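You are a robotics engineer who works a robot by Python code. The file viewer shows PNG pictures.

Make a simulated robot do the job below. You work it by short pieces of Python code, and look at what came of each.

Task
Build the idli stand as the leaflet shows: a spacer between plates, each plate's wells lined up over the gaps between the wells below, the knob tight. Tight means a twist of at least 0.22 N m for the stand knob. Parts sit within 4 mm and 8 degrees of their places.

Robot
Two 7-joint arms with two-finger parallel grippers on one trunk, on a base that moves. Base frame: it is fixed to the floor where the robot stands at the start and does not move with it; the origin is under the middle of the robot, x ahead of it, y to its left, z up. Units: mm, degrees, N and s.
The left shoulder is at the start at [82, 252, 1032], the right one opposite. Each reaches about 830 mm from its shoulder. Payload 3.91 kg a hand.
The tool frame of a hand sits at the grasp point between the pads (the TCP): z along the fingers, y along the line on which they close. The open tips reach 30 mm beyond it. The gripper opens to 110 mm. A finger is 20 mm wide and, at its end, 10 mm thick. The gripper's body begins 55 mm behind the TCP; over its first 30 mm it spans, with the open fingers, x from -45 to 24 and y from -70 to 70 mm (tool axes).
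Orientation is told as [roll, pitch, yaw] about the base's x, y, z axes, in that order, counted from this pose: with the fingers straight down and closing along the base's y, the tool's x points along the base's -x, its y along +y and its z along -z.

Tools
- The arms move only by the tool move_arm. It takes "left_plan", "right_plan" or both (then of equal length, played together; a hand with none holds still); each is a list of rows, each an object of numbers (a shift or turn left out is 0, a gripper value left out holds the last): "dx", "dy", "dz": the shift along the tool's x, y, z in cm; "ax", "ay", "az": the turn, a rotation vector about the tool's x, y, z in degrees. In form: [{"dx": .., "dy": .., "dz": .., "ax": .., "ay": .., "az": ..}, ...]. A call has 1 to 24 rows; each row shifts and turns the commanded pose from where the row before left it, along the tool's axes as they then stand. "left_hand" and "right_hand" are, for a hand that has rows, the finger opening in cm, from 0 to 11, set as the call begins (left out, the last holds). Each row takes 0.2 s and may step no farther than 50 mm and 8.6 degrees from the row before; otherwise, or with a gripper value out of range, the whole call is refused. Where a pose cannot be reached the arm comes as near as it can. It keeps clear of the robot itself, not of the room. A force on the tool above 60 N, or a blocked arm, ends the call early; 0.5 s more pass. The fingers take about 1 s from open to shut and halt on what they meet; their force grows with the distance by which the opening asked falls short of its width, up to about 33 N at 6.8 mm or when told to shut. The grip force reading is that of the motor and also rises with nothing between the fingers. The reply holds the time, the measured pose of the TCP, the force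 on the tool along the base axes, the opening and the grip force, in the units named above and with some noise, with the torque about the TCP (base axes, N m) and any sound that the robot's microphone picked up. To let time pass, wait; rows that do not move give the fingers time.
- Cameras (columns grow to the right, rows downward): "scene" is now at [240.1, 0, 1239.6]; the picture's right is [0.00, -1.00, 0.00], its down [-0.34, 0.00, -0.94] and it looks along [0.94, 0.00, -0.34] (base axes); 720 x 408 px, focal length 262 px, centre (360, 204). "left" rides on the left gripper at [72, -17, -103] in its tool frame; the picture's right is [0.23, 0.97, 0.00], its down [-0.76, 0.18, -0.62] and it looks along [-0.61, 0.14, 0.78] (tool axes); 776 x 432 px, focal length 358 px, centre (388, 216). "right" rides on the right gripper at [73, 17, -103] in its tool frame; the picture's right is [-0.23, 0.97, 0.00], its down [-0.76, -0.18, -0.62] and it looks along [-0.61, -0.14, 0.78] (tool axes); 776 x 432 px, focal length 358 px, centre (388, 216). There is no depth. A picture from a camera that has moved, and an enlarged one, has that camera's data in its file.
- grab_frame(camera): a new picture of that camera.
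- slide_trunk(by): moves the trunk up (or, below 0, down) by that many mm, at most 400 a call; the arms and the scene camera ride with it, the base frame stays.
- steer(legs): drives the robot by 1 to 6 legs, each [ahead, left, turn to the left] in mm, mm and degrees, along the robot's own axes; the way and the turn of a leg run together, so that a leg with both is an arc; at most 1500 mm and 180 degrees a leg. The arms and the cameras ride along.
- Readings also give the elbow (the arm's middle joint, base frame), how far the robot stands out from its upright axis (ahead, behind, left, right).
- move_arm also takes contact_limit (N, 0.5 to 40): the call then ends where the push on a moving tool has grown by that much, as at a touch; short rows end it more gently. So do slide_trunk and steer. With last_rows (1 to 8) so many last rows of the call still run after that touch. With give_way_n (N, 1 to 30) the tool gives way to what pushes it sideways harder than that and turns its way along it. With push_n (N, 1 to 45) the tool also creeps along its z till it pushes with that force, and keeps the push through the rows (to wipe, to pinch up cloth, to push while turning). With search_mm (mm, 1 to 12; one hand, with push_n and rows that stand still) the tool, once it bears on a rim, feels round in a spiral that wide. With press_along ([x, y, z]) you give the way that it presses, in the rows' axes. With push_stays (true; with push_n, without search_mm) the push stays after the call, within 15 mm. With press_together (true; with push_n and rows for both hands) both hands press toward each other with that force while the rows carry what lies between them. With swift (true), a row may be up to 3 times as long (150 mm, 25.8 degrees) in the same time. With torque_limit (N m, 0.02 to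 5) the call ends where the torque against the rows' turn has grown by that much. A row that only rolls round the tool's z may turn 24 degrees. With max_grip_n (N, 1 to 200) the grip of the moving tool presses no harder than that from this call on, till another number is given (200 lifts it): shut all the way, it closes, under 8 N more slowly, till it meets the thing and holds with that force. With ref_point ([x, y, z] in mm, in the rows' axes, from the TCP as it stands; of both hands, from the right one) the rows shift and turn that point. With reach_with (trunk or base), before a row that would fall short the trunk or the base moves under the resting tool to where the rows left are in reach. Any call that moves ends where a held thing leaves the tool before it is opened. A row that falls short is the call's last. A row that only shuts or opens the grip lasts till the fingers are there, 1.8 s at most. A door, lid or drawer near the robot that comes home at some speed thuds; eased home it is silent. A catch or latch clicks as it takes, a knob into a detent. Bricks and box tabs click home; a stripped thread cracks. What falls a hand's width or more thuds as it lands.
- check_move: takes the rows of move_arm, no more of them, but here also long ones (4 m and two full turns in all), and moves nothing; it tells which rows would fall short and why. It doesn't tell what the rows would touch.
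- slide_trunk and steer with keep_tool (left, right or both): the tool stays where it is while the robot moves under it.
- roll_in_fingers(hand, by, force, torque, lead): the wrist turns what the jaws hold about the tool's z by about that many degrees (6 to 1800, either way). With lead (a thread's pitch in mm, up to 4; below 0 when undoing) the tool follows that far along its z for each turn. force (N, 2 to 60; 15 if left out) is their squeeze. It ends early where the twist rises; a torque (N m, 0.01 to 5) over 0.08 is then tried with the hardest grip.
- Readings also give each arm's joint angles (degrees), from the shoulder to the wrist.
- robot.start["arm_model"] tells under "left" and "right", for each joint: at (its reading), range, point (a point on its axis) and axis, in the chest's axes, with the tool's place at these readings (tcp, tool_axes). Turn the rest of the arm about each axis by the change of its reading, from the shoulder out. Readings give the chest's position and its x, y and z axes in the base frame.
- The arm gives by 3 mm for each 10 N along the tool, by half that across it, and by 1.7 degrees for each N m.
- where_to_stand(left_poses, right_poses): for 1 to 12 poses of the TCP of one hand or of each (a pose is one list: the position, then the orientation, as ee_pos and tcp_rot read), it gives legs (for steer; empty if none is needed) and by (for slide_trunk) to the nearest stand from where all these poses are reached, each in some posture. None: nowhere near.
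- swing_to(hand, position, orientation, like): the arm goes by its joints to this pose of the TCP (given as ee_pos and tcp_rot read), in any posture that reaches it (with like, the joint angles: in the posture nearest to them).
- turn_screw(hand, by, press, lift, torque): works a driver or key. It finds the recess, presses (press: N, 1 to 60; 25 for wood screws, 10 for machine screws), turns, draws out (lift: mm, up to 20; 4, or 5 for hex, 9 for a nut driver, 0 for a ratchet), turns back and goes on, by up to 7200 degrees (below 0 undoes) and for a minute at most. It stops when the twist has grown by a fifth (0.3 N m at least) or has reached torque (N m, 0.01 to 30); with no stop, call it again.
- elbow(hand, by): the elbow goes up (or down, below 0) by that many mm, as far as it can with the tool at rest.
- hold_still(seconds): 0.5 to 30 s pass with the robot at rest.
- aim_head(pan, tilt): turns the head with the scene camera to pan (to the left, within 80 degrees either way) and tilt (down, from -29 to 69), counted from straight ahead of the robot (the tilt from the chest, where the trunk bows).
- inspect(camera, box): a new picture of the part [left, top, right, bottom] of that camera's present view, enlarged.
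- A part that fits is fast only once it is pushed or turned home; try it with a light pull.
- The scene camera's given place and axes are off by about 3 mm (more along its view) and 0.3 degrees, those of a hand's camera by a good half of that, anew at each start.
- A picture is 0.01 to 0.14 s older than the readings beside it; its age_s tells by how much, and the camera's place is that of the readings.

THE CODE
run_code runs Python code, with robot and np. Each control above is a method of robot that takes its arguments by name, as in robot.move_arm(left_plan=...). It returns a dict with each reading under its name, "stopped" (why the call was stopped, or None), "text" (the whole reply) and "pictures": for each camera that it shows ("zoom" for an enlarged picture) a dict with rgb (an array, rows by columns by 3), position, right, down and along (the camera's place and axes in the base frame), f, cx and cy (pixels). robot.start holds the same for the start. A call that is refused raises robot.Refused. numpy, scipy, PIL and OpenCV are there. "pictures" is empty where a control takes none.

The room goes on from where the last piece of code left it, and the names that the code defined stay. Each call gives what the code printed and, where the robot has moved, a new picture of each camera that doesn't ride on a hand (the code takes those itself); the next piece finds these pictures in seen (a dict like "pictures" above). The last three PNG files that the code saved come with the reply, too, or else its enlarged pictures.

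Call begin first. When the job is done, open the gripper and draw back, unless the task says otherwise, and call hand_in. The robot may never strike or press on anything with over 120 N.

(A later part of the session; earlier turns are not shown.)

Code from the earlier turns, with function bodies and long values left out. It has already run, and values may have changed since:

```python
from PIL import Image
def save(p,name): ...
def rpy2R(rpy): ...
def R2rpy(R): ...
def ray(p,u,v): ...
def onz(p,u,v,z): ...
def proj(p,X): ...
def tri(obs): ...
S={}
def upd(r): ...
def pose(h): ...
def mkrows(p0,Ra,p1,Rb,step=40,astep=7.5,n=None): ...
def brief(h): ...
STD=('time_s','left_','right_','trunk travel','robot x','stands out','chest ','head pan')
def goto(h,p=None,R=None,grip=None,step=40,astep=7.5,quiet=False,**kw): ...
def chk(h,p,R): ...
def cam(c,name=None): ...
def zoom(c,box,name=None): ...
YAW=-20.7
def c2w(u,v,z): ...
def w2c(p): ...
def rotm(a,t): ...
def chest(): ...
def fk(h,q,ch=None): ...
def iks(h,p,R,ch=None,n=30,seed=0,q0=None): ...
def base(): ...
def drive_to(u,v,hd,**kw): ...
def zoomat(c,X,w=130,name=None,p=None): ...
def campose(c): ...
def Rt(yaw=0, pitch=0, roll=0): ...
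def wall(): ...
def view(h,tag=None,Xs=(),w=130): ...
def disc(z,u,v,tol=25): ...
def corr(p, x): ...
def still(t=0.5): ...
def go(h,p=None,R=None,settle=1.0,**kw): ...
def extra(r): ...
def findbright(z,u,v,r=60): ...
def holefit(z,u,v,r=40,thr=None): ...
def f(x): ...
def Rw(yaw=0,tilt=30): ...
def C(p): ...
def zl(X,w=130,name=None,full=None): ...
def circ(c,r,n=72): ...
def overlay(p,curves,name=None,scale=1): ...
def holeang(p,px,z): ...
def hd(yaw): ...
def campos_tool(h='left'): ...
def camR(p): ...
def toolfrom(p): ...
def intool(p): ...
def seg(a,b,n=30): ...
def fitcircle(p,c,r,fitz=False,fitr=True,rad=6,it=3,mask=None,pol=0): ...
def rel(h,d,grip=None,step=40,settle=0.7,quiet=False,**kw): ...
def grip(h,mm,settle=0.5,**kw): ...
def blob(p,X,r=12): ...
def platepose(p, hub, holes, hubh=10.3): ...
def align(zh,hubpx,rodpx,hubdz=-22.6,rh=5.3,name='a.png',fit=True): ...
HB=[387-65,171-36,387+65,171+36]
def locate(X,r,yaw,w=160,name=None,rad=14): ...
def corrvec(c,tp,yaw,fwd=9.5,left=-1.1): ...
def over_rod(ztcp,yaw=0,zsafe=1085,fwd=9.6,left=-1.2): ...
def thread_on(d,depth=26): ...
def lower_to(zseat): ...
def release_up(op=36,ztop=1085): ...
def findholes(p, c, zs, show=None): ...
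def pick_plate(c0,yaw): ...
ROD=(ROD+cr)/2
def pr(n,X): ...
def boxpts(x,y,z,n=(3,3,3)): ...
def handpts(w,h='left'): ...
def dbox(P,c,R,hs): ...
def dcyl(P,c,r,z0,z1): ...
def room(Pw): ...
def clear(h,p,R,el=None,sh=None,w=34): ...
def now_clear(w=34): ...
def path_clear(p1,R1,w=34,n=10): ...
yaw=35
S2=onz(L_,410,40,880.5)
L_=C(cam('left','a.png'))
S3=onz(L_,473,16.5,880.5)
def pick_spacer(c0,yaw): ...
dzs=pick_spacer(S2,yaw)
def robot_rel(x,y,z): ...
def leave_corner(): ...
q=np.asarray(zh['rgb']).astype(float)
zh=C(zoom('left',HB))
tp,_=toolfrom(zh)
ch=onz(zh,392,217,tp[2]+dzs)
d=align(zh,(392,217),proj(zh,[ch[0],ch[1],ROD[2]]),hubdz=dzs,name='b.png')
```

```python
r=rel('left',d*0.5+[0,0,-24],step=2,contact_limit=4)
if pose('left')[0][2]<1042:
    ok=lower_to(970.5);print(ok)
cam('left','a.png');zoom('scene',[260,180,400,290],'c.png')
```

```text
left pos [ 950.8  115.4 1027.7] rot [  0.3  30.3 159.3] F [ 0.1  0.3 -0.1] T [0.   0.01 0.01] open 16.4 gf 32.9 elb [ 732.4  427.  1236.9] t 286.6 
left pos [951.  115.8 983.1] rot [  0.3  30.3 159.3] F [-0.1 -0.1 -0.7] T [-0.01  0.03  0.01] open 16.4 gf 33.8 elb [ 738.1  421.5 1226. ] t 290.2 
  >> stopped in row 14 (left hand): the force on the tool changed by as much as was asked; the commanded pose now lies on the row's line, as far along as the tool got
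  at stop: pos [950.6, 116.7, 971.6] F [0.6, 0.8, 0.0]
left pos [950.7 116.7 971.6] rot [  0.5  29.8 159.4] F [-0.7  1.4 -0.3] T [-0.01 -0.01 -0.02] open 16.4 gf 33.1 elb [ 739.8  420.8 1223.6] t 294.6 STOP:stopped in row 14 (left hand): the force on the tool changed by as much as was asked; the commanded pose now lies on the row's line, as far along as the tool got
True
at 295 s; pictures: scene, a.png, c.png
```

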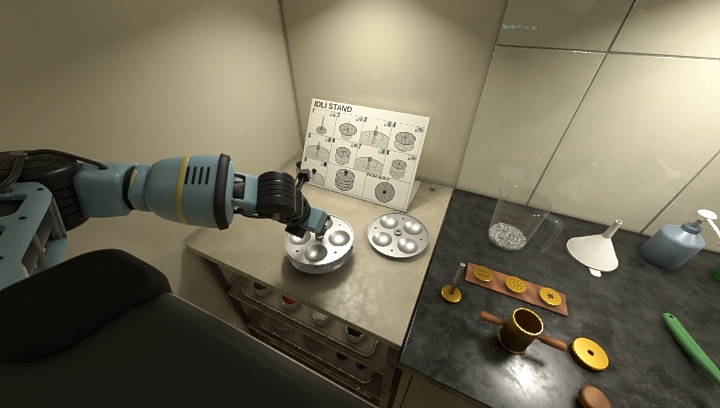

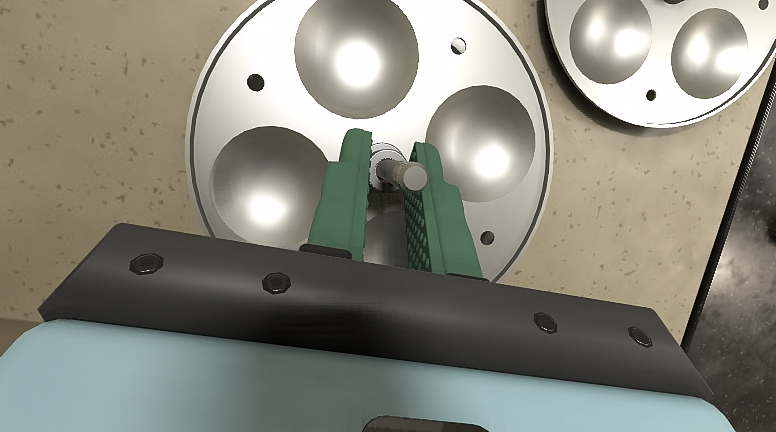

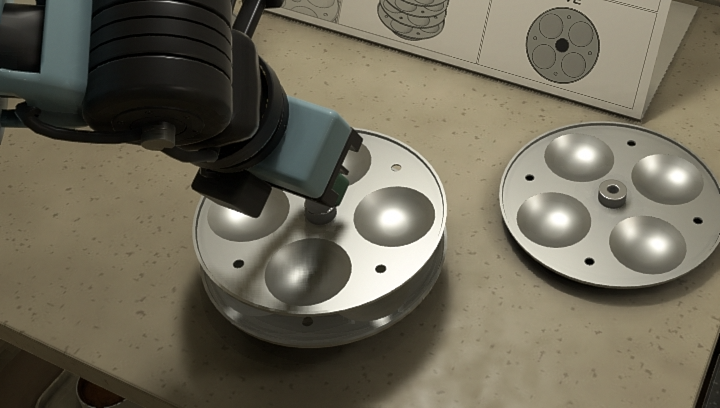

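```python
release_up(36)
full=C(cam('left'))
cr,tp,z=locate(ROD,[2.95],0,w=130);ROD=(ROD+cr)/2
print('plate2 angle',findholes(full,cr,922))
Bc=np.array([1040,-100.2,882.3]);yaw=-5
tgt=Bc-9.5*hd(yaw);tgt[2]=904.5
go('left',[tgt[0],tgt[1],1080],Rw(yaw,30),settle=0,step=25);now_clear()
path_clear(tgt,Rw(yaw,30))
go('left',tgt+[0,0,70],Rw(yaw,30),step=20);now_clear()
full=pick_plate(Bc,yaw);now_clear()
```

```text
left pos [950.7 116.6 971.7] rot [  0.5  29.8 159.4] F [-0.4  0.8  0.3] T [ 0.    0.   -0.02] open 35.4 gf 0.1 elb [ 739.8  420.8 1223.6] t 295.7 
left pos [ 949.8  115.  1084.6] rot [  0.5  29.8 159.4] F [-0.5  0.3  0. ] T [ 0.01 -0.01 -0.02] open 35.4 gf 0.1 elb [ 734.1  429.1 1257.3] t 299.9 
centre [ 960.42  114.45 1011.26] r 2.95 err 0.01 fwd 10.27 left 0.01 dz -73.6
plate2 angle -22.75
left pos [1030.9  -96.5 1080.4] rot [ -0.5  30.2 154.4] F [-0.8 -0.1 -0.5] T [0.02 0.   0.01] open 35.4 gf 0.2 elb [ 817.7  226.6 1256.9] t 302.4 
  clear [(111.7, 'body-stack'), (124.4, 'fing-stack'), (136.6, 'body-rod'), (141.2, 'body-plunger')] q [ 106.   29.  -95.   81. -110.   68.   52.]
  path min 19.6 body-stack
left pos [1030.6  -97.   974.7] rot [  0.2  29.9 154.1] F [ 0.7  0.8 -0.7] T [-0.02  0.02  0.02] open 35.4 gf 0.1 elb [ 820.2  217.  1204.9] t 305.0 
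  clear [(33.3, 'body-stack'), (80.0, 'neck-stack'), (83.2, 'fing-stack'), (90.6, 'fore-rod')] q [  96.   28.  -99.   78. -117.   58.   54.]
centre [1039.7   -98.44  882.3 ] r 10.9 err 0.08 fwd 8.17 left 0.3 dz -92.6
left pos [1030.7  -94.6  917.2] rot [  0.2  29.9 154.1] F [ 0.2 -0.4 -0.3] T [-0.03  0.    0.02] open 35.4 gf 0.1 elb [ 819.1  212.  1177.7] t 308.8 
centre [1039.16  -96.69  882.3 ] r 10.8 err 0.02 fwd 10.7 left -0.56 dz -34.1
  >> stopped in row 11 (left hand): the force on the tool changed by as much as was asked; the commanded pose now lies on the row's line, as far along as the tool got
  at stop: pos [1033.0, -93.1, 903.9] F [0.0, 0.2, -0.6]
left pos [1033.1  -93.1  903.9] rot [  0.2  29.9 154.1] F [-1.3  0.4 -1.3] T [0.02 0.02 0.  ] open 35.4 gf 0.1 elb [ 817.4  205.5 1171.9] t 313.0 STOP:stopped in row 11 (left hand): the force on the tool changed by as much as was asked; the commanded pose now lies on the row's line, as far along as the tool got
centre [1039.28  -97.74  882.3 ] r 10.9 err 0.03 fwd 8.48 left -2.35 dz -22.5
left pos [1033.   -93.2  904. ] rot [  0.2  29.9 154.1] F [-0.8 -0.5 -0.7] T [-0.01 -0.07  0.01] open 20.9 gf 32.7 elb [ 817.4  205.5 1171.9] t 314.4 
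left pos [1032.8  -93.4  923.5] rot [  0.2  29.8 154.1] F [ 0.2 -0.8 -1.4] T [ 0.03  0.05 -0.01] open 20.9 gf 32.7 elb [ 817.7  211.6 1181.7] t 316.5 
  clear [(16.9, 'body-stack'), (50.4, 'fore-stack'), (54.3, 'neck-stack'), (58.6, 'wrist-stack')] q [  92.   27. -101.   74. -120.   53.   55.]
at 316 s; pictures: scene, a.png, b.png
```

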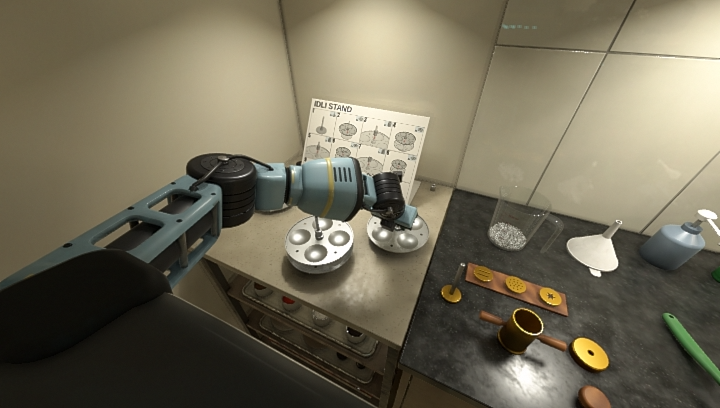

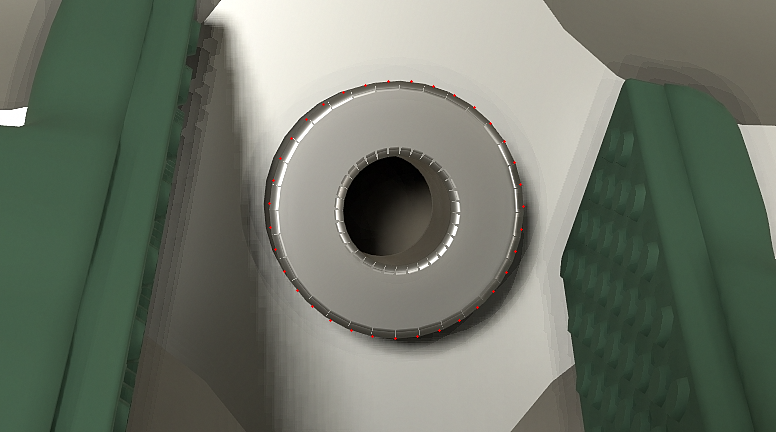

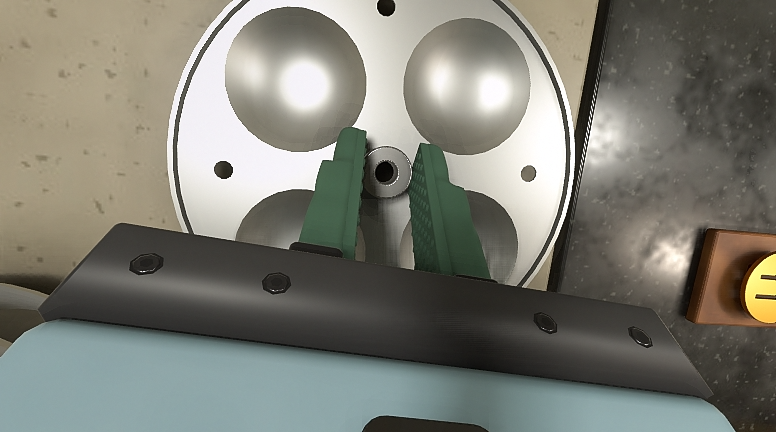

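```python
hub,n,ang=platepose(full,(386.5,172.5),[(386.5,7),(529,174),(224,170)])
tp,tR=toolfrom(full);yaw_now=(R2rpy(tR)[2]-180-YAW+180)%360-180;print(findholes(full,hub,hub[2]-10.3),yaw_now)
hdz=hub[2]-tp[2]
yq=((22.2-ang+yaw_now)+45)%90-45;print('place yaw',yq)
zh=over_rod(1054,yaw=yq,zsafe=1082,fwd=8.6);wall()
q=np.asarray(zh['rgb']).astype(float);Image.fromarray((255*(q/255)**0.55).astype(np.uint8)).save('b.png')
```

```text
hub-tool [  7.29  -4.55 -22.93] normal leans U,V deg [0.5  0.66] ang 5.2 res 0.25
5.25 -5.205010500881201
place yaw 11.765583634712414
left pos [ 951.8  115.2 1082.8] rot [  0.3  30.  171.2] F [-0.4  0.  -1.6] T [ 0.02  0.02 -0.02] open 20.9 gf 33.2 elb [ 745.7  417.4 1256.4] t 320.8 
left pos [ 952.7  117.8 1053.2] rot [  0.3  30.  171.2] F [ 0.1  0.7 -1.3] T [-0.04 -0.02 -0.03] open 20.9 gf 32.8 elb [ 745.7  420.  1247.7] t 322.9 
  elbow cart [-174.  490. 1248.] q [ 106.   66.  -99.  119. -119.   73.   71.] out [512.0, 280.0, 613.0, 581.0] leftmost v 557
at 323 s; pictures: scene, b.png
```

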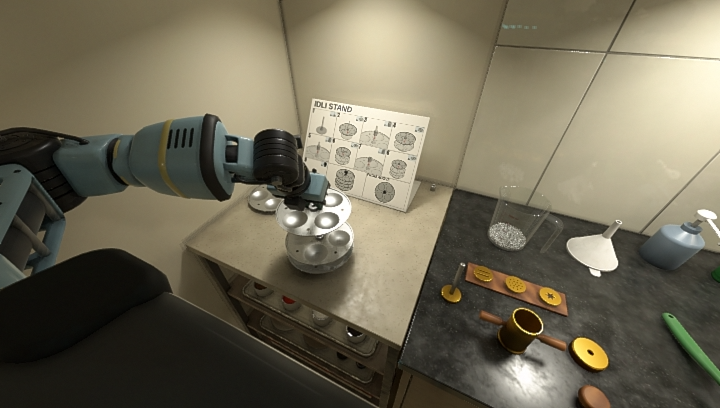

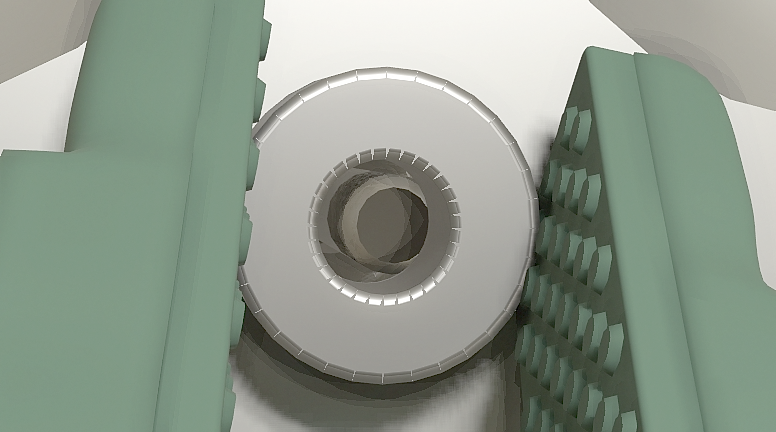

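```python
d=align(zh,(385,226),(393,225),hubdz=-22.6)
rel('left',d+[0,0,-3],step=3,settle=1.0)
zh=C(zoom('left',HB))
tp,_=toolfrom(zh);ch=onz(zh,385,226,tp[2]-22.6)
d=align(zh,(385,226),proj(zh,[ch[0],ch[1],ROD[2]]),hubdz=-22.6,name='b.png')
```

```text
r 5.365908982393971 0.027203418277044644 2.9221445869533618 0.04014937572451749
rod [ 959.55  113.8  1011.26] hub [ 960.17  117.08 1032.01] offset U,V 0.58 -3.29 hub top above rod 20.7
left pos [ 950.5  113.1 1051.4] rot [  0.3  30.  171.2] F [ 0.  -0.1 -1.2] T [-0.01  0.02 -0.02] open 20.9 gf 32.9 elb [ 744.7  415.3 1247.4] t 324.6 
r 5.368871308147523 0.03427195628386448 2.946237042568335 0.09453168128716594
rod [ 957.87  113.98 1011.26] hub [ 957.6   113.78 1026.29] offset U,V 0.18 0.29 hub top above rod 15.0
at 325 s; pictures: scene, a.png, b.png
```

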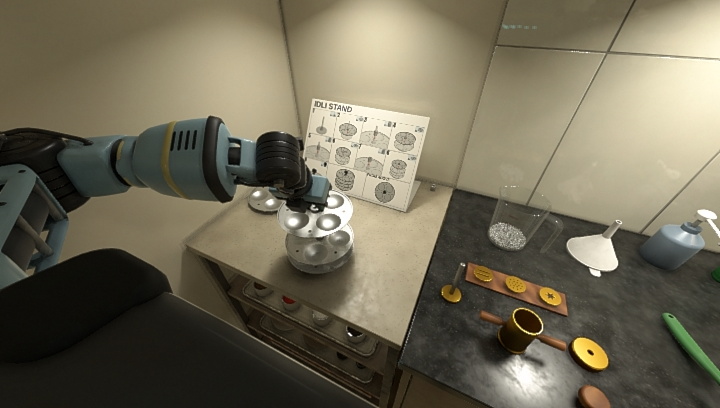

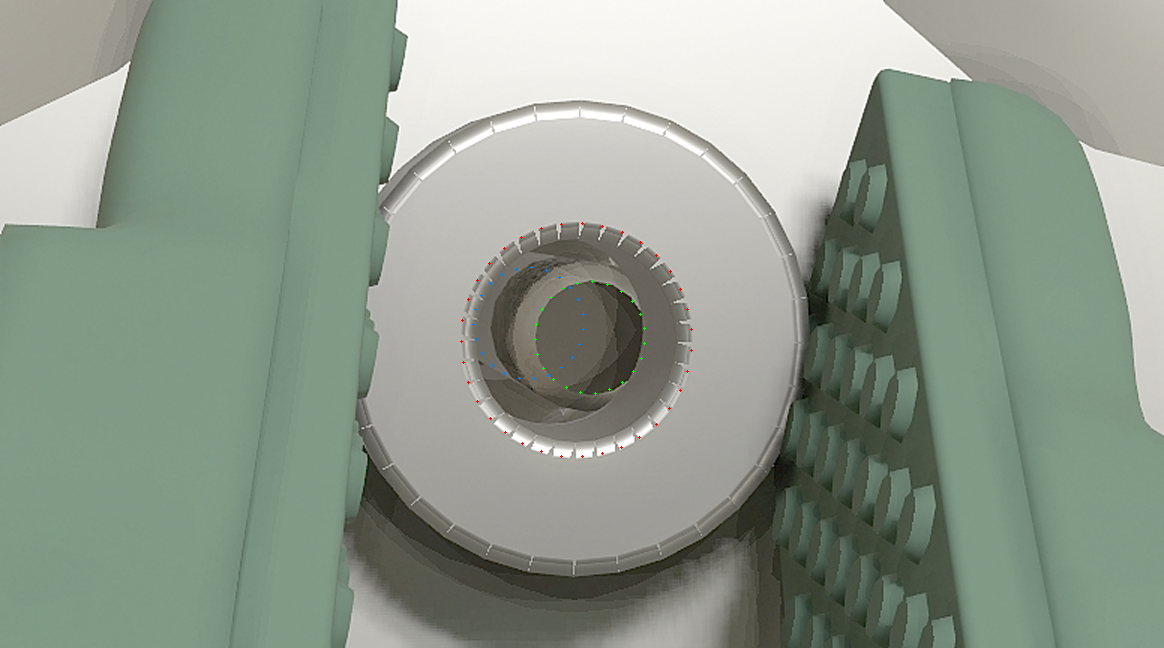

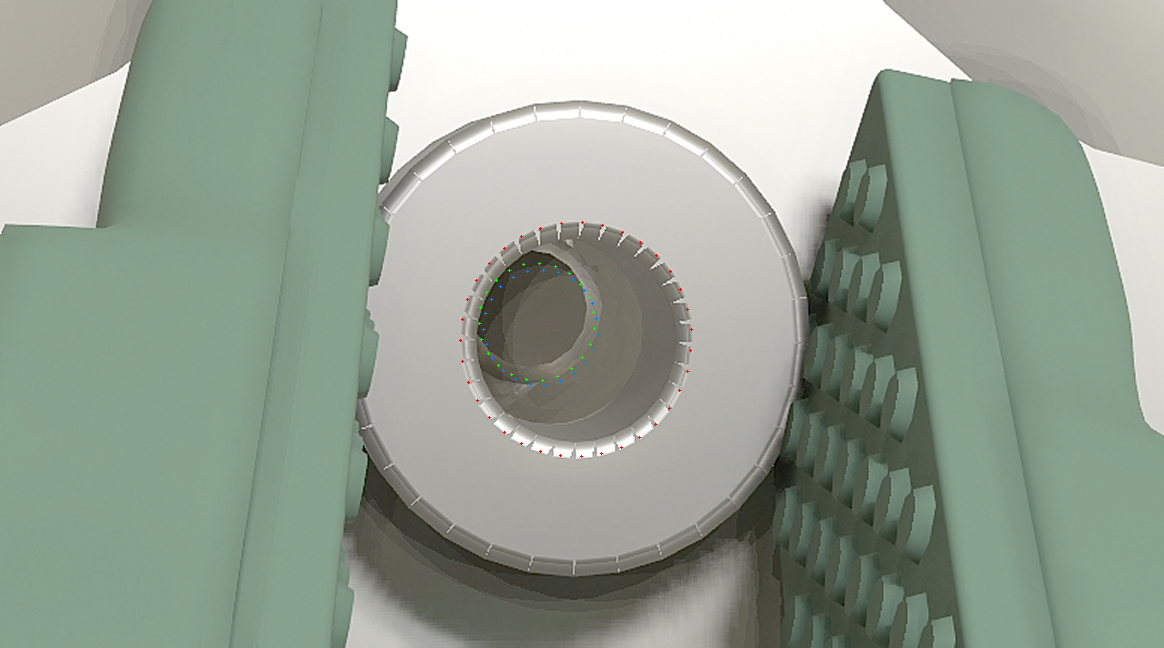

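```python
d=align(zh,(385,226.5),(354,206),hubdz=-22.0,fit=False,name='b.png')
rel('left',d*0.9,step=2,settle=0.7)
zh=C(zoom('left',HB));q=np.asarray(zh['rgb']).astype(float);Image.fromarray((255*(q/255)**0.55).astype(np.uint8)).save('b.png')
r=rel('left',[0,0,-24],step=2,contact_limit=3.5)
if pose('left')[0][2]<1038:
    ok=lower_to(986.7);print(ok)
cam('left','a.png');zoom('scene',[260,180,400,290],'c.png')
```

```text
rod [ 958.53  114.32 1011.26] hub [ 957.67  113.81 1026.89] offset U,V 0.63 0.78 hub top above rod 15.6
left pos [ 952.6  113.5 1049.9] rot [  0.3  30.  171.2] F [ 0.3 -0.6 -1.7] T [-0.03  0.01 -0.01] open 20.9 gf 32.4 elb [ 748.1  412.8 1246.7] t 325.8 
left pos [ 951.3  113.1 1027.9] rot [  0.3  30.  171.2] F [ 0.7  0.1 -1.1] T [-0.04  0.    0.  ] open 20.9 gf 32.9 elb [ 746.2  412.9 1238.9] t 329.3 
left pos [951.6 114.9 993.1] rot [  0.3  30.  171.2] F [ 0.4  0.2 -1.9] T [0.01 0.   0.  ] open 20.9 gf 32.3 elb [ 751.3  407.7 1228.8] t 332.3 
  >> stopped in row 11 (left hand): the force on the tool changed by as much as was asked; the commanded pose now lies on the row's line, as far along as the tool got
  at stop: pos [951.9, 113.1, 987.3] F [0.5, -0.5, 0.5]
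left pos [951.9 113.1 987.3] rot [  0.2  30.  171.2] F [-0.3 -0.2  0.1] T [0.   0.04 0.01] open 20.9 gf 32.7 elb [ 751.6  410.2 1224.7] t 336.0 STOP:stopped in row 11 (left hand): the force on the tool changed by as much as was asked; the commanded pose now lies on the row's line, as far along as the tool got
True
at 336 s; pictures: scene, b.png, a.png, c.png
```

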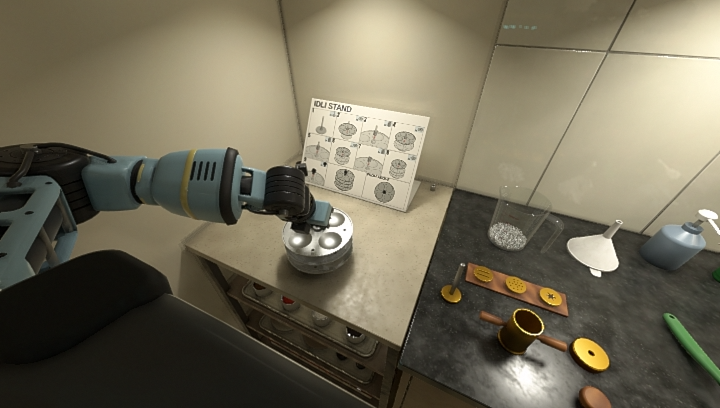

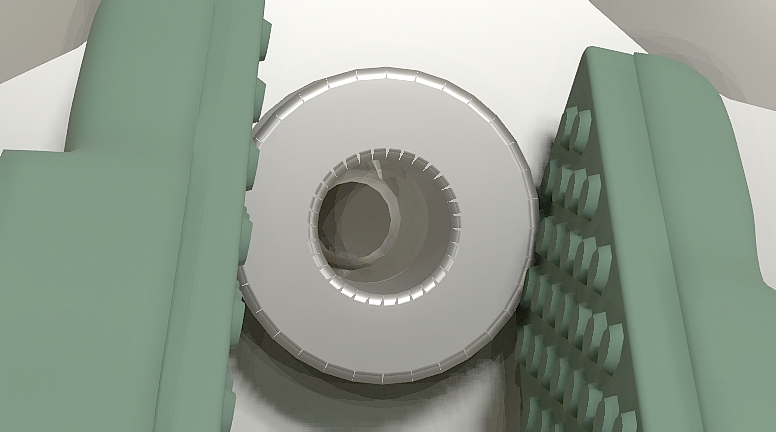

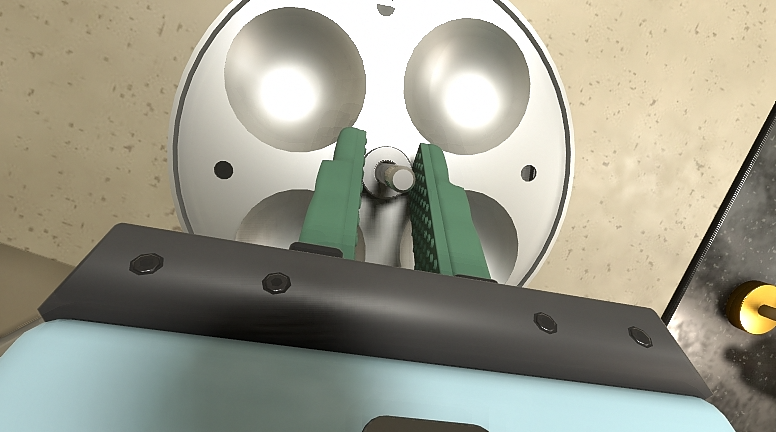

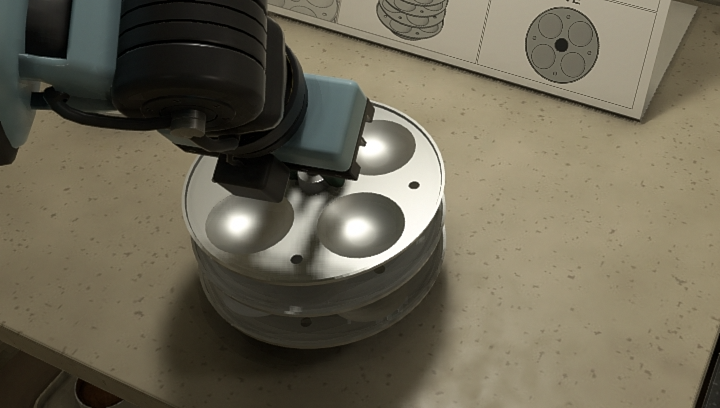

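```python
release_up(38)
full=C(cam('left'))
cr,tp,z=locate(ROD,[2.95],12,w=130);ROD=(ROD+cr)/2
print('plate3 angle',findholes(full,cr,954,'a.png'))
go('left',c2w(150,170,1150),Rw(15,30),step=35,settle=0,grip=32)
r=drive_to(-285,-135,YAW-40,contact_limit=15)
r=upd(robot.aim_head(pan=55,tilt=35))
print('shoulder',w2c(fk('left',S['left_joint angles'])[2][1]))
go('left',c2w(330,-10,1130),Rw(38,30),step=30,settle=0.5);now_clear()
for yaw in (35,38,41):
    t=S3-9.5*hd(yaw)
    for zz in (897,920,950,980,1010,1050):
        print(yaw,zz,[(float(a),b) for a,b in clear('left',np.r_[t[:2],zz],Rw(yaw,30),w=32)[:3]])
chk('left',np.r_[t[:2],897],Rw(38,30))
```

```text
left pos [951.9 112.9 987.4] rot [ -0.3  29.8 171. ] F [-0.9  0.6  0.3] T [ 0.    0.02 -0.02] open 37.7 gf 0.1 elb [ 751.7  406.5 1227. ] t 337.0 
left pos [ 951.6  113.6 1085.1] rot [ -0.3  29.8 171. ] F [-0.9  0.6  0.5] T [0.01 0.02 0.  ] open 37.7 gf 0.0 elb [ 747.   416.3 1259.9] t 340.3 
centre [ 960.45  113.89 1011.26] r 2.96 err 0.02 fwd 9.44 left -0.56 dz -74.9
plate3 angle 22.75
left pos [ 934.     6.  1151.8] rot [  0.2  30.3 174.3] F [-0.5 -0.6 -0.2] T [0.01 0.03 0.01] open 31.8 gf 0.0 elb [ 796.1  320.7 1295.4] t 341.6 
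[[0, 0, -40.2], [105.78773089126864, -14.897109915358541, 0]]
  >> stops so far: 1
  >> stopped in leg 2: the robot was blocked (base on something outside, ahead, 0.08 m up); the commanded pose is now the measured one
stopped in leg 2: the robot was blocked (base on something outside, ahead, 0.08 m up); the commanded pose is now the measured one [411.3 -99.5 -60.5] [-302.98 -113.95    0.  ] [537.0, 280.0, 535.0, 581.0]
shoulder [-128.13   67.59 1239.9 ]
  >> stops so far: 1
left pos [1040.9 -224.4 1131.1] rot [  -0.1   30.1 -163. ] F [-1.  -0.1  1.1] T [-0.01 -0.03  0.05] open 31.8 gf 0.0 elb [ 969.9   55.5 1267.1] t 358.1 
  clear [(138.9, 'fing-jug'), (153.3, 'elb-rod'), (157.5, 'body-plunger'), (160.7, 'body-jug')] q [ 115.   73.  -96.  111. -112.  107.  111.]
35 897 [(16.0, 'body-leaf'), (24.3, 'body-back'), (31.7, 'fing-back')]
35 920 [(10.7, 'body-leaf'), (24.3, 'body-back'), (31.7, 'fing-back')]
35 950 [(5.5, 'body-leaf'), (24.3, 'body-back'), (31.7, 'fing-back')]
35 980 [(2.6, 'body-leaf'), (24.3, 'body-back'), (31.7, 'fing-back')]
35 1010 [(4.3, 'body-leaf'), (24.3, 'body-back'), (31.7, 'fing-back')]
35 1050 [(20.0, 'body-leaf'), (24.3, 'body-back'), (25.2, 'fing-leaf')]
38 897 [(18.9, 'body-leaf'), (25.1, 'body-back'), (31.0, 'fing-back')]
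38 920 [(9.7, 'body-leaf'), (25.1, 'body-back'), (31.0, 'fing-back')]
38 950 [(5.4, 'body-leaf'), (25.1, 'body-back'), (31.0, 'fing-back')]
38 980 [(1.4, 'body-leaf'), (25.1, 'body-back'), (31.0, 'fing-back')]
38 1010 [(3.2, 'body-leaf'), (25.1, 'body-back'), (31.0, 'fing-back')]
38 1050 [(22.6, 'body-leaf'), (25.1, 'body-back'), (26.2, 'fing-leaf')]
41 897 [(18.5, 'body-leaf'), (25.1, 'body-back'), (30.4, 'fing-back')]
41 920 [(9.2, 'body-leaf'), (25.1, 'body-back'), (30.4, 'fing-back')]
41 950 [(3.7, 'body-leaf'), (25.1, 'body-back'), (30.4, 'fing-back')]
41 980 [(0.9, 'body-leaf'), (25.1, 'body-back'), (30.4, 'fing-back')]
41 1010 [(2.3, 'body-leaf'), (25.1, 'body-back'), (30.4, 'fing-back')]
41 1050 [(25.1, 'body-back'), (25.3, 'body-leaf'), (27.5, 'fing-leaf')]
every row is in reach
at 358 s; pictures: scene, a.png
```

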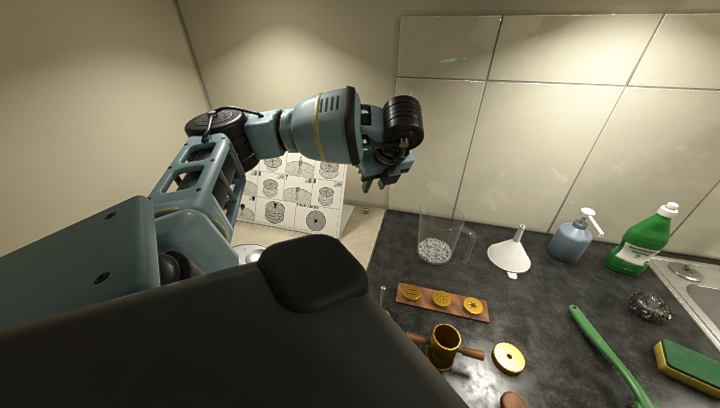

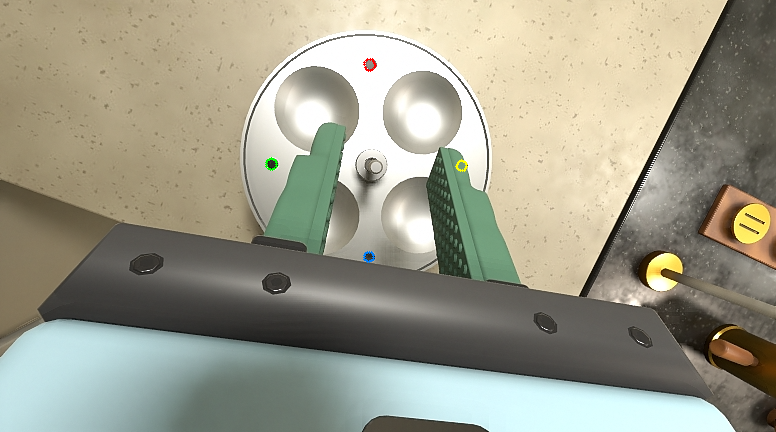

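```python
yaw=38
t=S3-9.5*hd(yaw)
for back in (45,30,15,0):
    print(back,[(zz,)+tuple((float(a),b) for a,b in clear('left',np.r_[(t-back*hd(yaw))[:2],zz],Rw(yaw,30),w=32)[:1]) for zz in (897,920,950,980,1010,1050)])
W1=np.r_[(t-45*hd(yaw))[:2],1050];path_clear(W1,Rw(yaw,30))
go('left',W1,Rw(yaw,30),step=20,contact_limit=8);now_clear()
L_=C(cam('left','a.png'))
print(proj(L_,S3),proj(L_,c2w(398,116.2,862)),proj(L_,c2w(599.7,0.6,860.5)))
zoom('scene',[270,120,450,280],'c.png')
```

```text
45 [(897, (27.5, 'body-leaf')), (920, (23.9, 'body-leaf')), (950, (18.7, 'body-leaf')), (980, (19.8, 'body-leaf')), (1010, (28.5, 'body-leaf')), (1050, (44.0, 'fing-leaf'))]
30 [(897, (22.7, 'body-leaf')), (920, (19.3, 'body-leaf')), (950, (14.2, 'body-leaf')), (980, (9.4, 'body-leaf')), (1010, (15.8, 'body-leaf')), (1050, (36.0, 'fing-leaf'))]
15 [(897, (17.8, 'body-leaf')), (920, (14.5, 'body-leaf')), (950, (9.6, 'body-leaf')), (980, (5.3, 'body-leaf')), (1010, (11.5, 'body-leaf')), (1050, (31.0, 'fing-leaf'))]
0 [(897, (18.9, 'body-leaf')), (920, (9.7, 'body-leaf')), (950, (5.4, 'body-leaf')), (980, (1.4, 'body-leaf')), (1010, (3.2, 'body-leaf')), (1050, (22.6, 'body-leaf'))]
  path min 43.3 fing-leaf
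  >> stops so far: 1
left pos [1225.9 -247.7 1049.5] rot [  -0.1   30.1 -162.6] F [-0.1  0.4  0.5] T [-0.01  0.    0.  ] open 31.8 gf 0.1 elb [ 972.7  -15.2 1242.8] t 367.7 
  clear [(44.9, 'fing-leaf'), (58.1, 'body-leaf'), (62.6, 'body-back'), (67.7, 'fing-back')] q [ 106.   61. -100.   65. -116.   80.   85.]
[379.97 105.36] [197.22 190.03] [465.82 139.6 ]
at 368 s; pictures: scene, a.png, c.png
```

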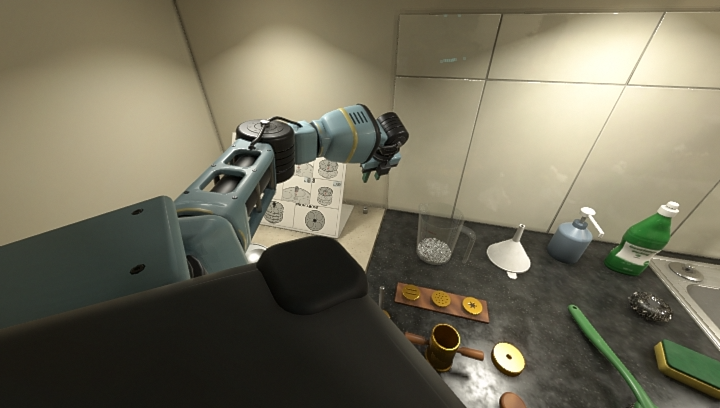

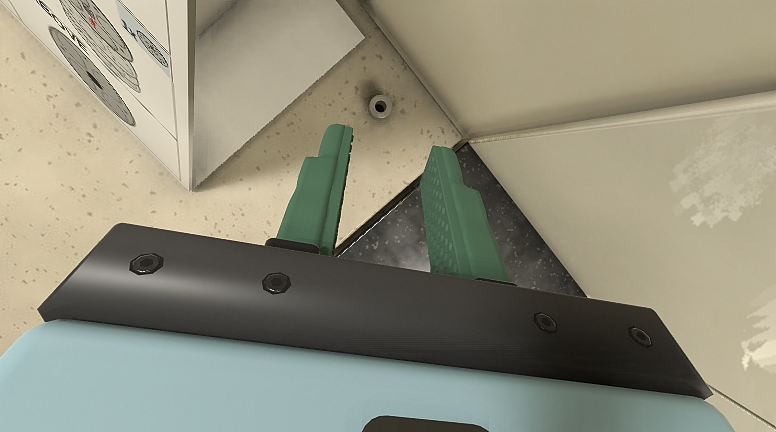

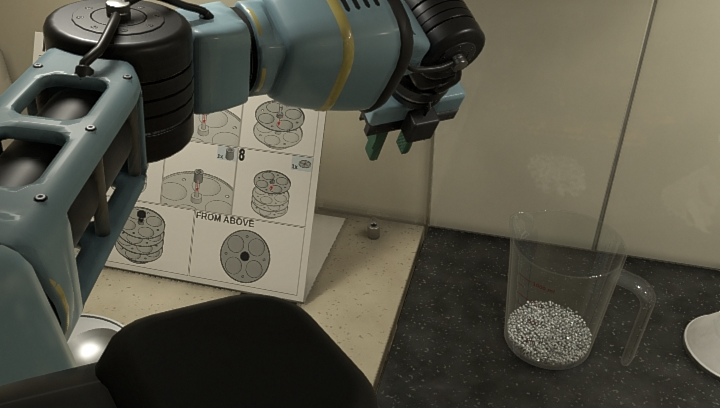

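```python
def extra(r):
    for l in r['text'].split('\n'):
        if not l.startswith(STD) and 'joints allow a turn' not in l and 'stops so far' not in l: print('  >>',l)
r=rel('left',[0,0,-70],step=6,contact_limit=3);now_clear(32)
zoom('scene',[290,130,450,270],'b.png')
if not r['stopped']:
    r=rel('left',[0,0,-70],step=6,contact_limit=3,settle=1.0);now_clear(32)
L_=C(cam('left','a.png'));zoom('scene',[290,130,450,270],'c.png')
c,tp,z=locate(S3,[8.3,4.8],yaw)
```

```text
left pos [1226.7 -246.8  980.8] rot [  -0.1   30.1 -162.6] F [-0.1  0.7 -0.3] T [0.01 0.   0.04] open 31.8 gf 0.1 elb [ 966.8  -25.3 1216.2] t 371.6 
  clear [(21.2, 'body-leaf'), (53.4, 'fing-leaf'), (54.1, 'body-jug'), (62.1, 'body-back')] q [  98.   59. -101.   61. -116.   73.   88.]
left pos [1226.2 -248.8  910.9] rot [  -0.1   30.1 -162.6] F [-1.   0.6 -0.4] T [-0.01  0.02  0.01] open 31.8 gf 0.1 elb [ 964.8  -47.6 1189.5] t 375.9 
  clear [(27.2, 'body-leaf'), (40.7, 'body-jug'), (52.6, 'wrist-jug'), (61.9, 'body-back')] q [  92.   55. -104.   55. -114.   64.   90.]
centre [1279.18 -231.52  880.5 ] r 8.6 err 0.09 fwd 55.0 left -0.33 dz -31.1
at 376 s; pictures: scene, b.png, a.png, c.png
```

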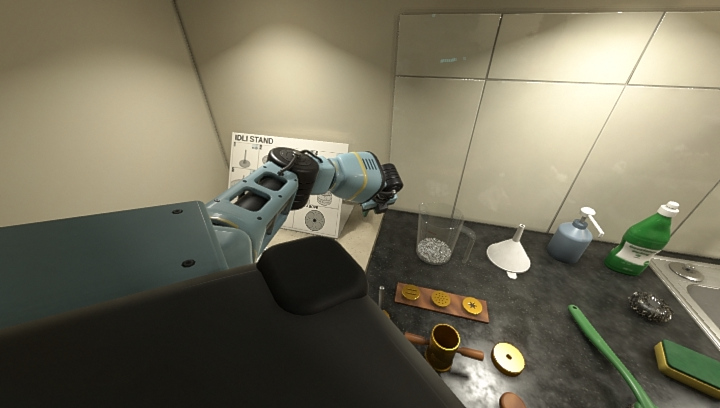

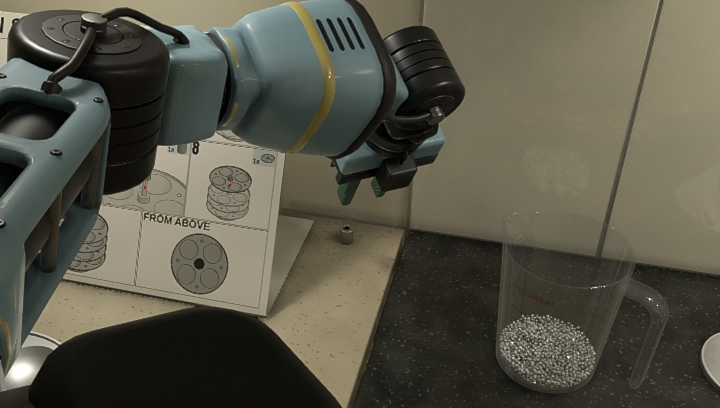

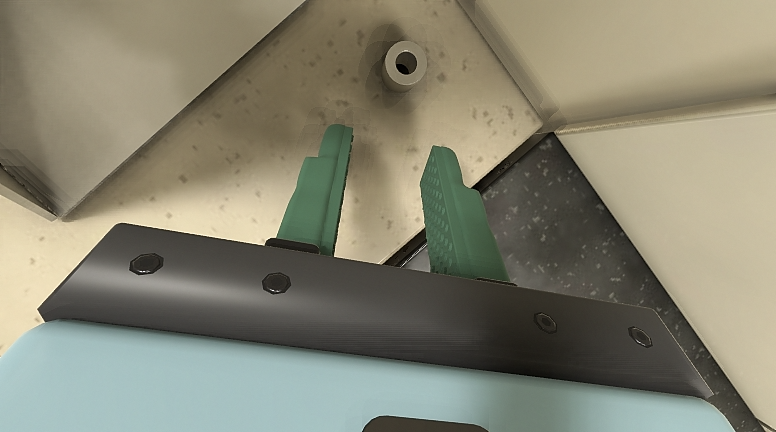

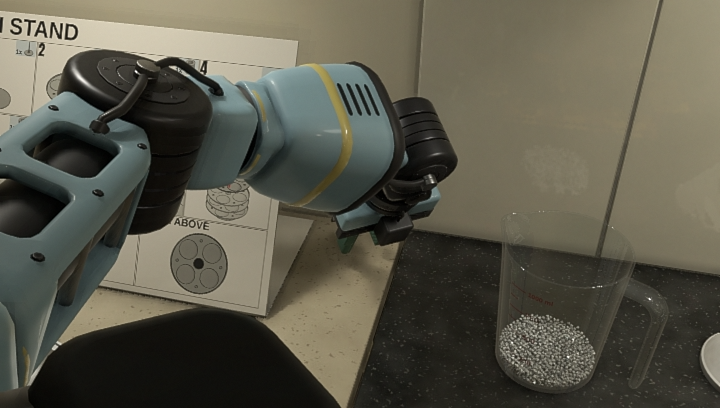

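```python
v=corrvec(c,tp,yaw)
r=rel('left',v*0.5+[0,0,-12.5],step=3,contact_limit=3,settle=1.0);now_clear(32)
assert not r['stopped']
c,tp,z=locate(c,[8.3,4.8],yaw)
v=corrvec(c,tp,yaw);dzz=897.5-(tp[2]+pose('left')[0][2])/2
r=rel('left',v+[0,0,np.clip(dzz,-3,3)],step=3,contact_limit=3,settle=1.0);now_clear(32)
c,tp,z=locate(c,[8.3,4.8],yaw,name='a.png')
v=corrvec(c,tp,yaw);assert np.linalg.norm(v)<3 and not r['stopped']
if np.linalg.norm(v)>1: rel('left',v,step=2,settle=0.5,quiet=True)
dzs=880.5-(tp[2]+pose('left')[0][2])/2;print(dzs)
grip('left',0)
rel('left',[0,0,8],step=4,settle=0,contact_limit=5)
rel('left',-48*hd(yaw)+[0,0,6],step=6,settle=1.0,contact_limit=5);now_clear(17)
zh=C(zoom('left',HB,'b.png'))
```

```text
left pos [1248.7 -241.4  897.6] rot [  -0.3   30.  -162.6] F [-0.5  0.1  0. ] T [-0.01  0.03 -0.01] open 31.8 gf 0.0 elb [ 957.7  -62.2 1179.2] t 379.2 
  clear [(22.6, 'body-leaf'), (43.1, 'body-back'), (49.2, 'fing-back'), (54.3, 'body-jug')] q [  89.   52. -103.   45. -112.   60.   84.]
centre [1280.04 -230.73  880.5 ] r 8.65 err 0.09 fwd 31.65 left -1.54 dz -17.1
left pos [1271.1 -233.9  899.5] rot [  -0.3   30.  -162.5] F [-1.4  0.3 -0.3] T [ 0.01  0.   -0.03] open 31.8 gf 0.0 elb [ 953.9  -84.7 1170.2] t 382.1 
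  clear [(19.1, 'body-leaf'), (24.8, 'body-back'), (30.9, 'fing-back'), (49.9, 'neck-leaf')] q [  87.   48. -101.   34. -108.   58.   76.]
centre [1279.85 -230.55  880.5 ] r 8.49 err 0.09 fwd 9.9 left -1.2 dz -17.7
-18.352560988801656
left pos [1271.6 -233.9  900. ] rot [   0.2   30.  -162.4] F [0.2 0.4 0.8] T [ 0.01 -0.02  0.03] open 16.9 gf 32.9 elb [ 954.7  -79.5 1169.9] t 383.2 
left pos [1270.9 -234.   906.4] rot [   0.1   29.9 -162.5] F [ 0.3  0.1 -0.4] T [-0.02  0.01  0.01] open 16.9 gf 33.0 elb [ 954.5  -77.3 1169.7] t 384.1 
left pos [1223.7 -249.5  912.2] rot [   0.1   30.  -162.4] F [ 0.2  0.2 -0.5] T [0.   0.02 0.03] open 16.9 gf 33.5 elb [ 963.7  -44.  1189.7] t 387.6 
  clear [(27.6, 'body-leaf'), (39.7, 'body-jug'), (52.8, 'wrist-jug'), (62.0, 'neck-jug')] q [  91.   56. -103.   56. -115.   64.   91.]
at 388 s; pictures: scene, a.png, b.png
```

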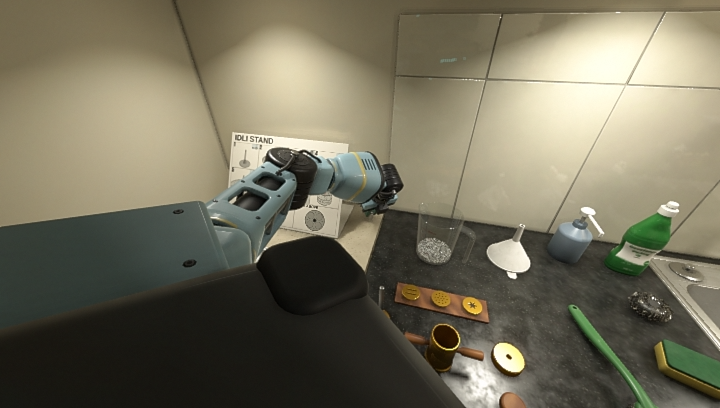

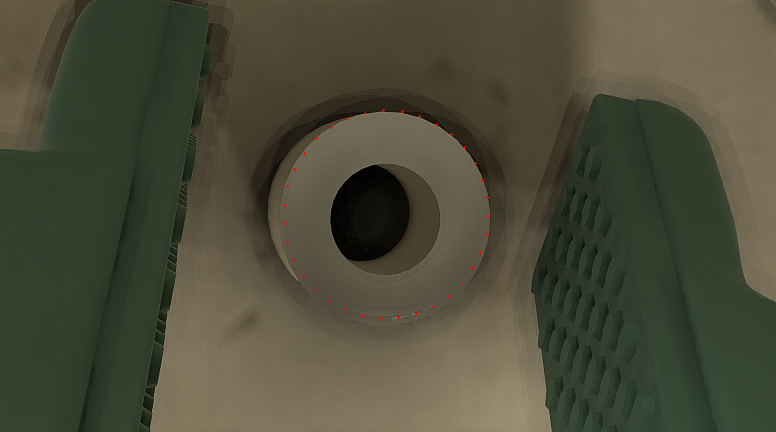

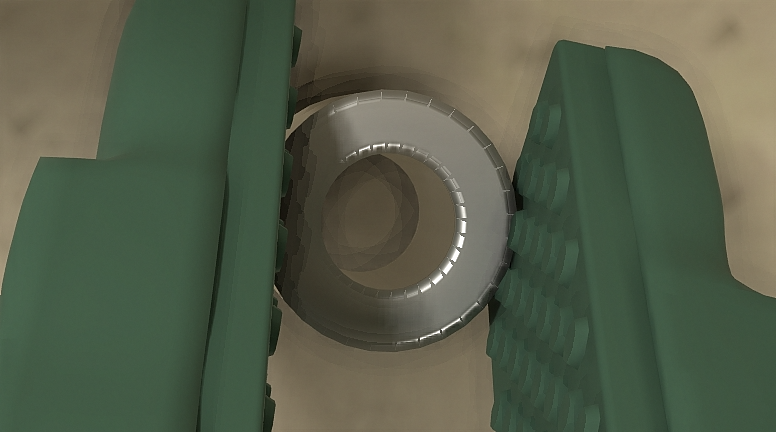

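```python
leave_corner()
zh=over_rod(1059,zsafe=1090);wall()
q=np.asarray(zh['rgb']).astype(float);Image.fromarray((255*(q/255)**0.55).astype(np.uint8)).save('b.png')
```

```text
left pos [1224.2 -249.3 1039. ] rot [   0.2   30.  -162.4] F [ 1.   0.3 -0.5] T [ 0.01 -0.02 -0.02] open 16.9 gf 33.2 elb [ 972.   -15.9 1242.8] t 393.1 
  clear [(50.3, 'body-leaf'), (54.0, 'fing-leaf'), (63.8, 'body-back'), (73.9, 'fing-back')] q [ 105.   61. -101.   65. -115.   79.   86.]
  path min 50.3 body-leaf
left pos [1040.9 -225.2 1131.3] rot [   0.    30.  -165.8] F [-0.3  0.1 -1.4] T [ 0.    0.03 -0.01] open 16.9 gf 32.6 elb [ 971.    57.  1263.3] t 395.9 
  path min 117.1 fing-jug
left pos [ 862.5 -432.2 1151.2] rot [  0.2  30.3 139.6] F [-0.2  0.   0.2] T [-0.02 -0.01  0.  ] open 16.9 gf 32.9 elb [ 947.1 -108.3 1295.4] t 398.5 
[[0, 0, 39.8], [-54.785095457887685, 58.61325478797656, 0]]
None [378.9 -23.8 -20.6] [-360.05  -54.59    0.  ] [544.0, 280.0, 530.0, 580.0]
  elbow cart [ -88.  409. 1296.] q [ 115.   44.  -93.  110. -109.   90.   85.] out [544.0, 280.0, 529.0, 581.0] leftmost v 475
left pos [ 953.1  116.4 1090. ] rot [ -0.1  30.1 159.3] F [ 0.4 -0.4 -0.5] T [0.02 0.01 0.03] open 16.9 gf 33.3 elb [ 732.5  432.2 1253. ] t 405.3 
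left pos [ 951.2  119.8 1059.3] rot [ -0.1  30.1 159.4] F [ 0.4  0.8 -0.3] T [-0.01 -0.04 -0.01] open 16.9 gf 33.8 elb [ 733.5  430.4 1245.8] t 407.6 
  elbow cart [-189.  496. 1246.] q [ 106.   68.  -97.  118. -115.   68.   56.] out [517.0, 280.0, 620.0, 581.0] leftmost v 566
at 408 s; pictures: scene, b.png
```

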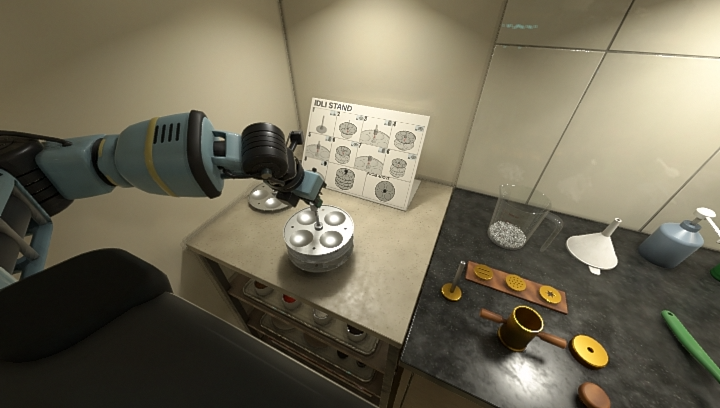

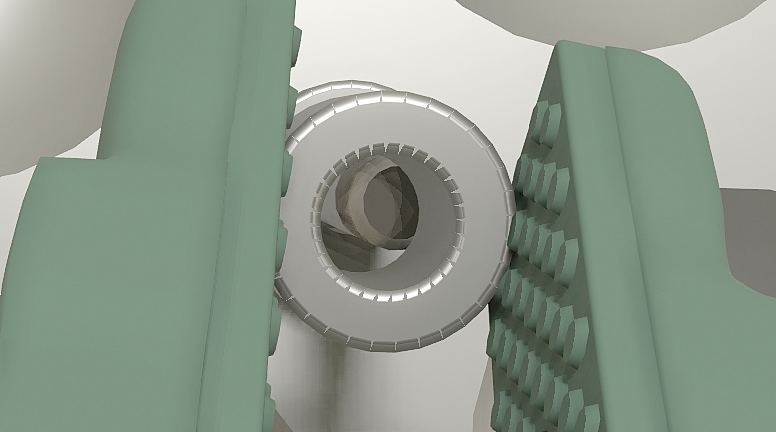

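```python
d=align(zh,(388,222),(389,203),hubdz=dzs)
rel('left',d*0.92+[0,0,-5],step=3,settle=1.0)
zh=C(zoom('left',HB))
tp,_=toolfrom(zh);ch=onz(zh,388,222,tp[2]+dzs)
d=align(zh,(388,222),proj(zh,[ch[0],ch[1],ROD[2]]),hubdz=dzs,name='b.png')
```

```text
r 5.257120610321648 0.04711271868668643 2.9729674031522766 0.13444511480806054
rod [ 961.27  115.61 1011.26] hub [ 961.47  118.65 1040.12] offset U,V 0.88 -2.92 hub top above rod 28.9
left pos [ 950.5  118.3 1055.5] rot [ -0.1  30.1 159.4] F [-0.2 -0.6 -0.2] T [ 0.01 -0.03 -0.02] open 16.9 gf 33.0 elb [ 733.8  432.  1244.2] t 409.9 
r 5.263629751795623 0.03869114828492615 3.1457138178560573 0.11004763352576297
rod [ 959.58  115.48 1011.26] hub [ 959.67  115.83 1035.32] offset U,V 0.04 -0.36 hub top above rod 24.1
at 410 s; pictures: scene, a.png, b.png
```

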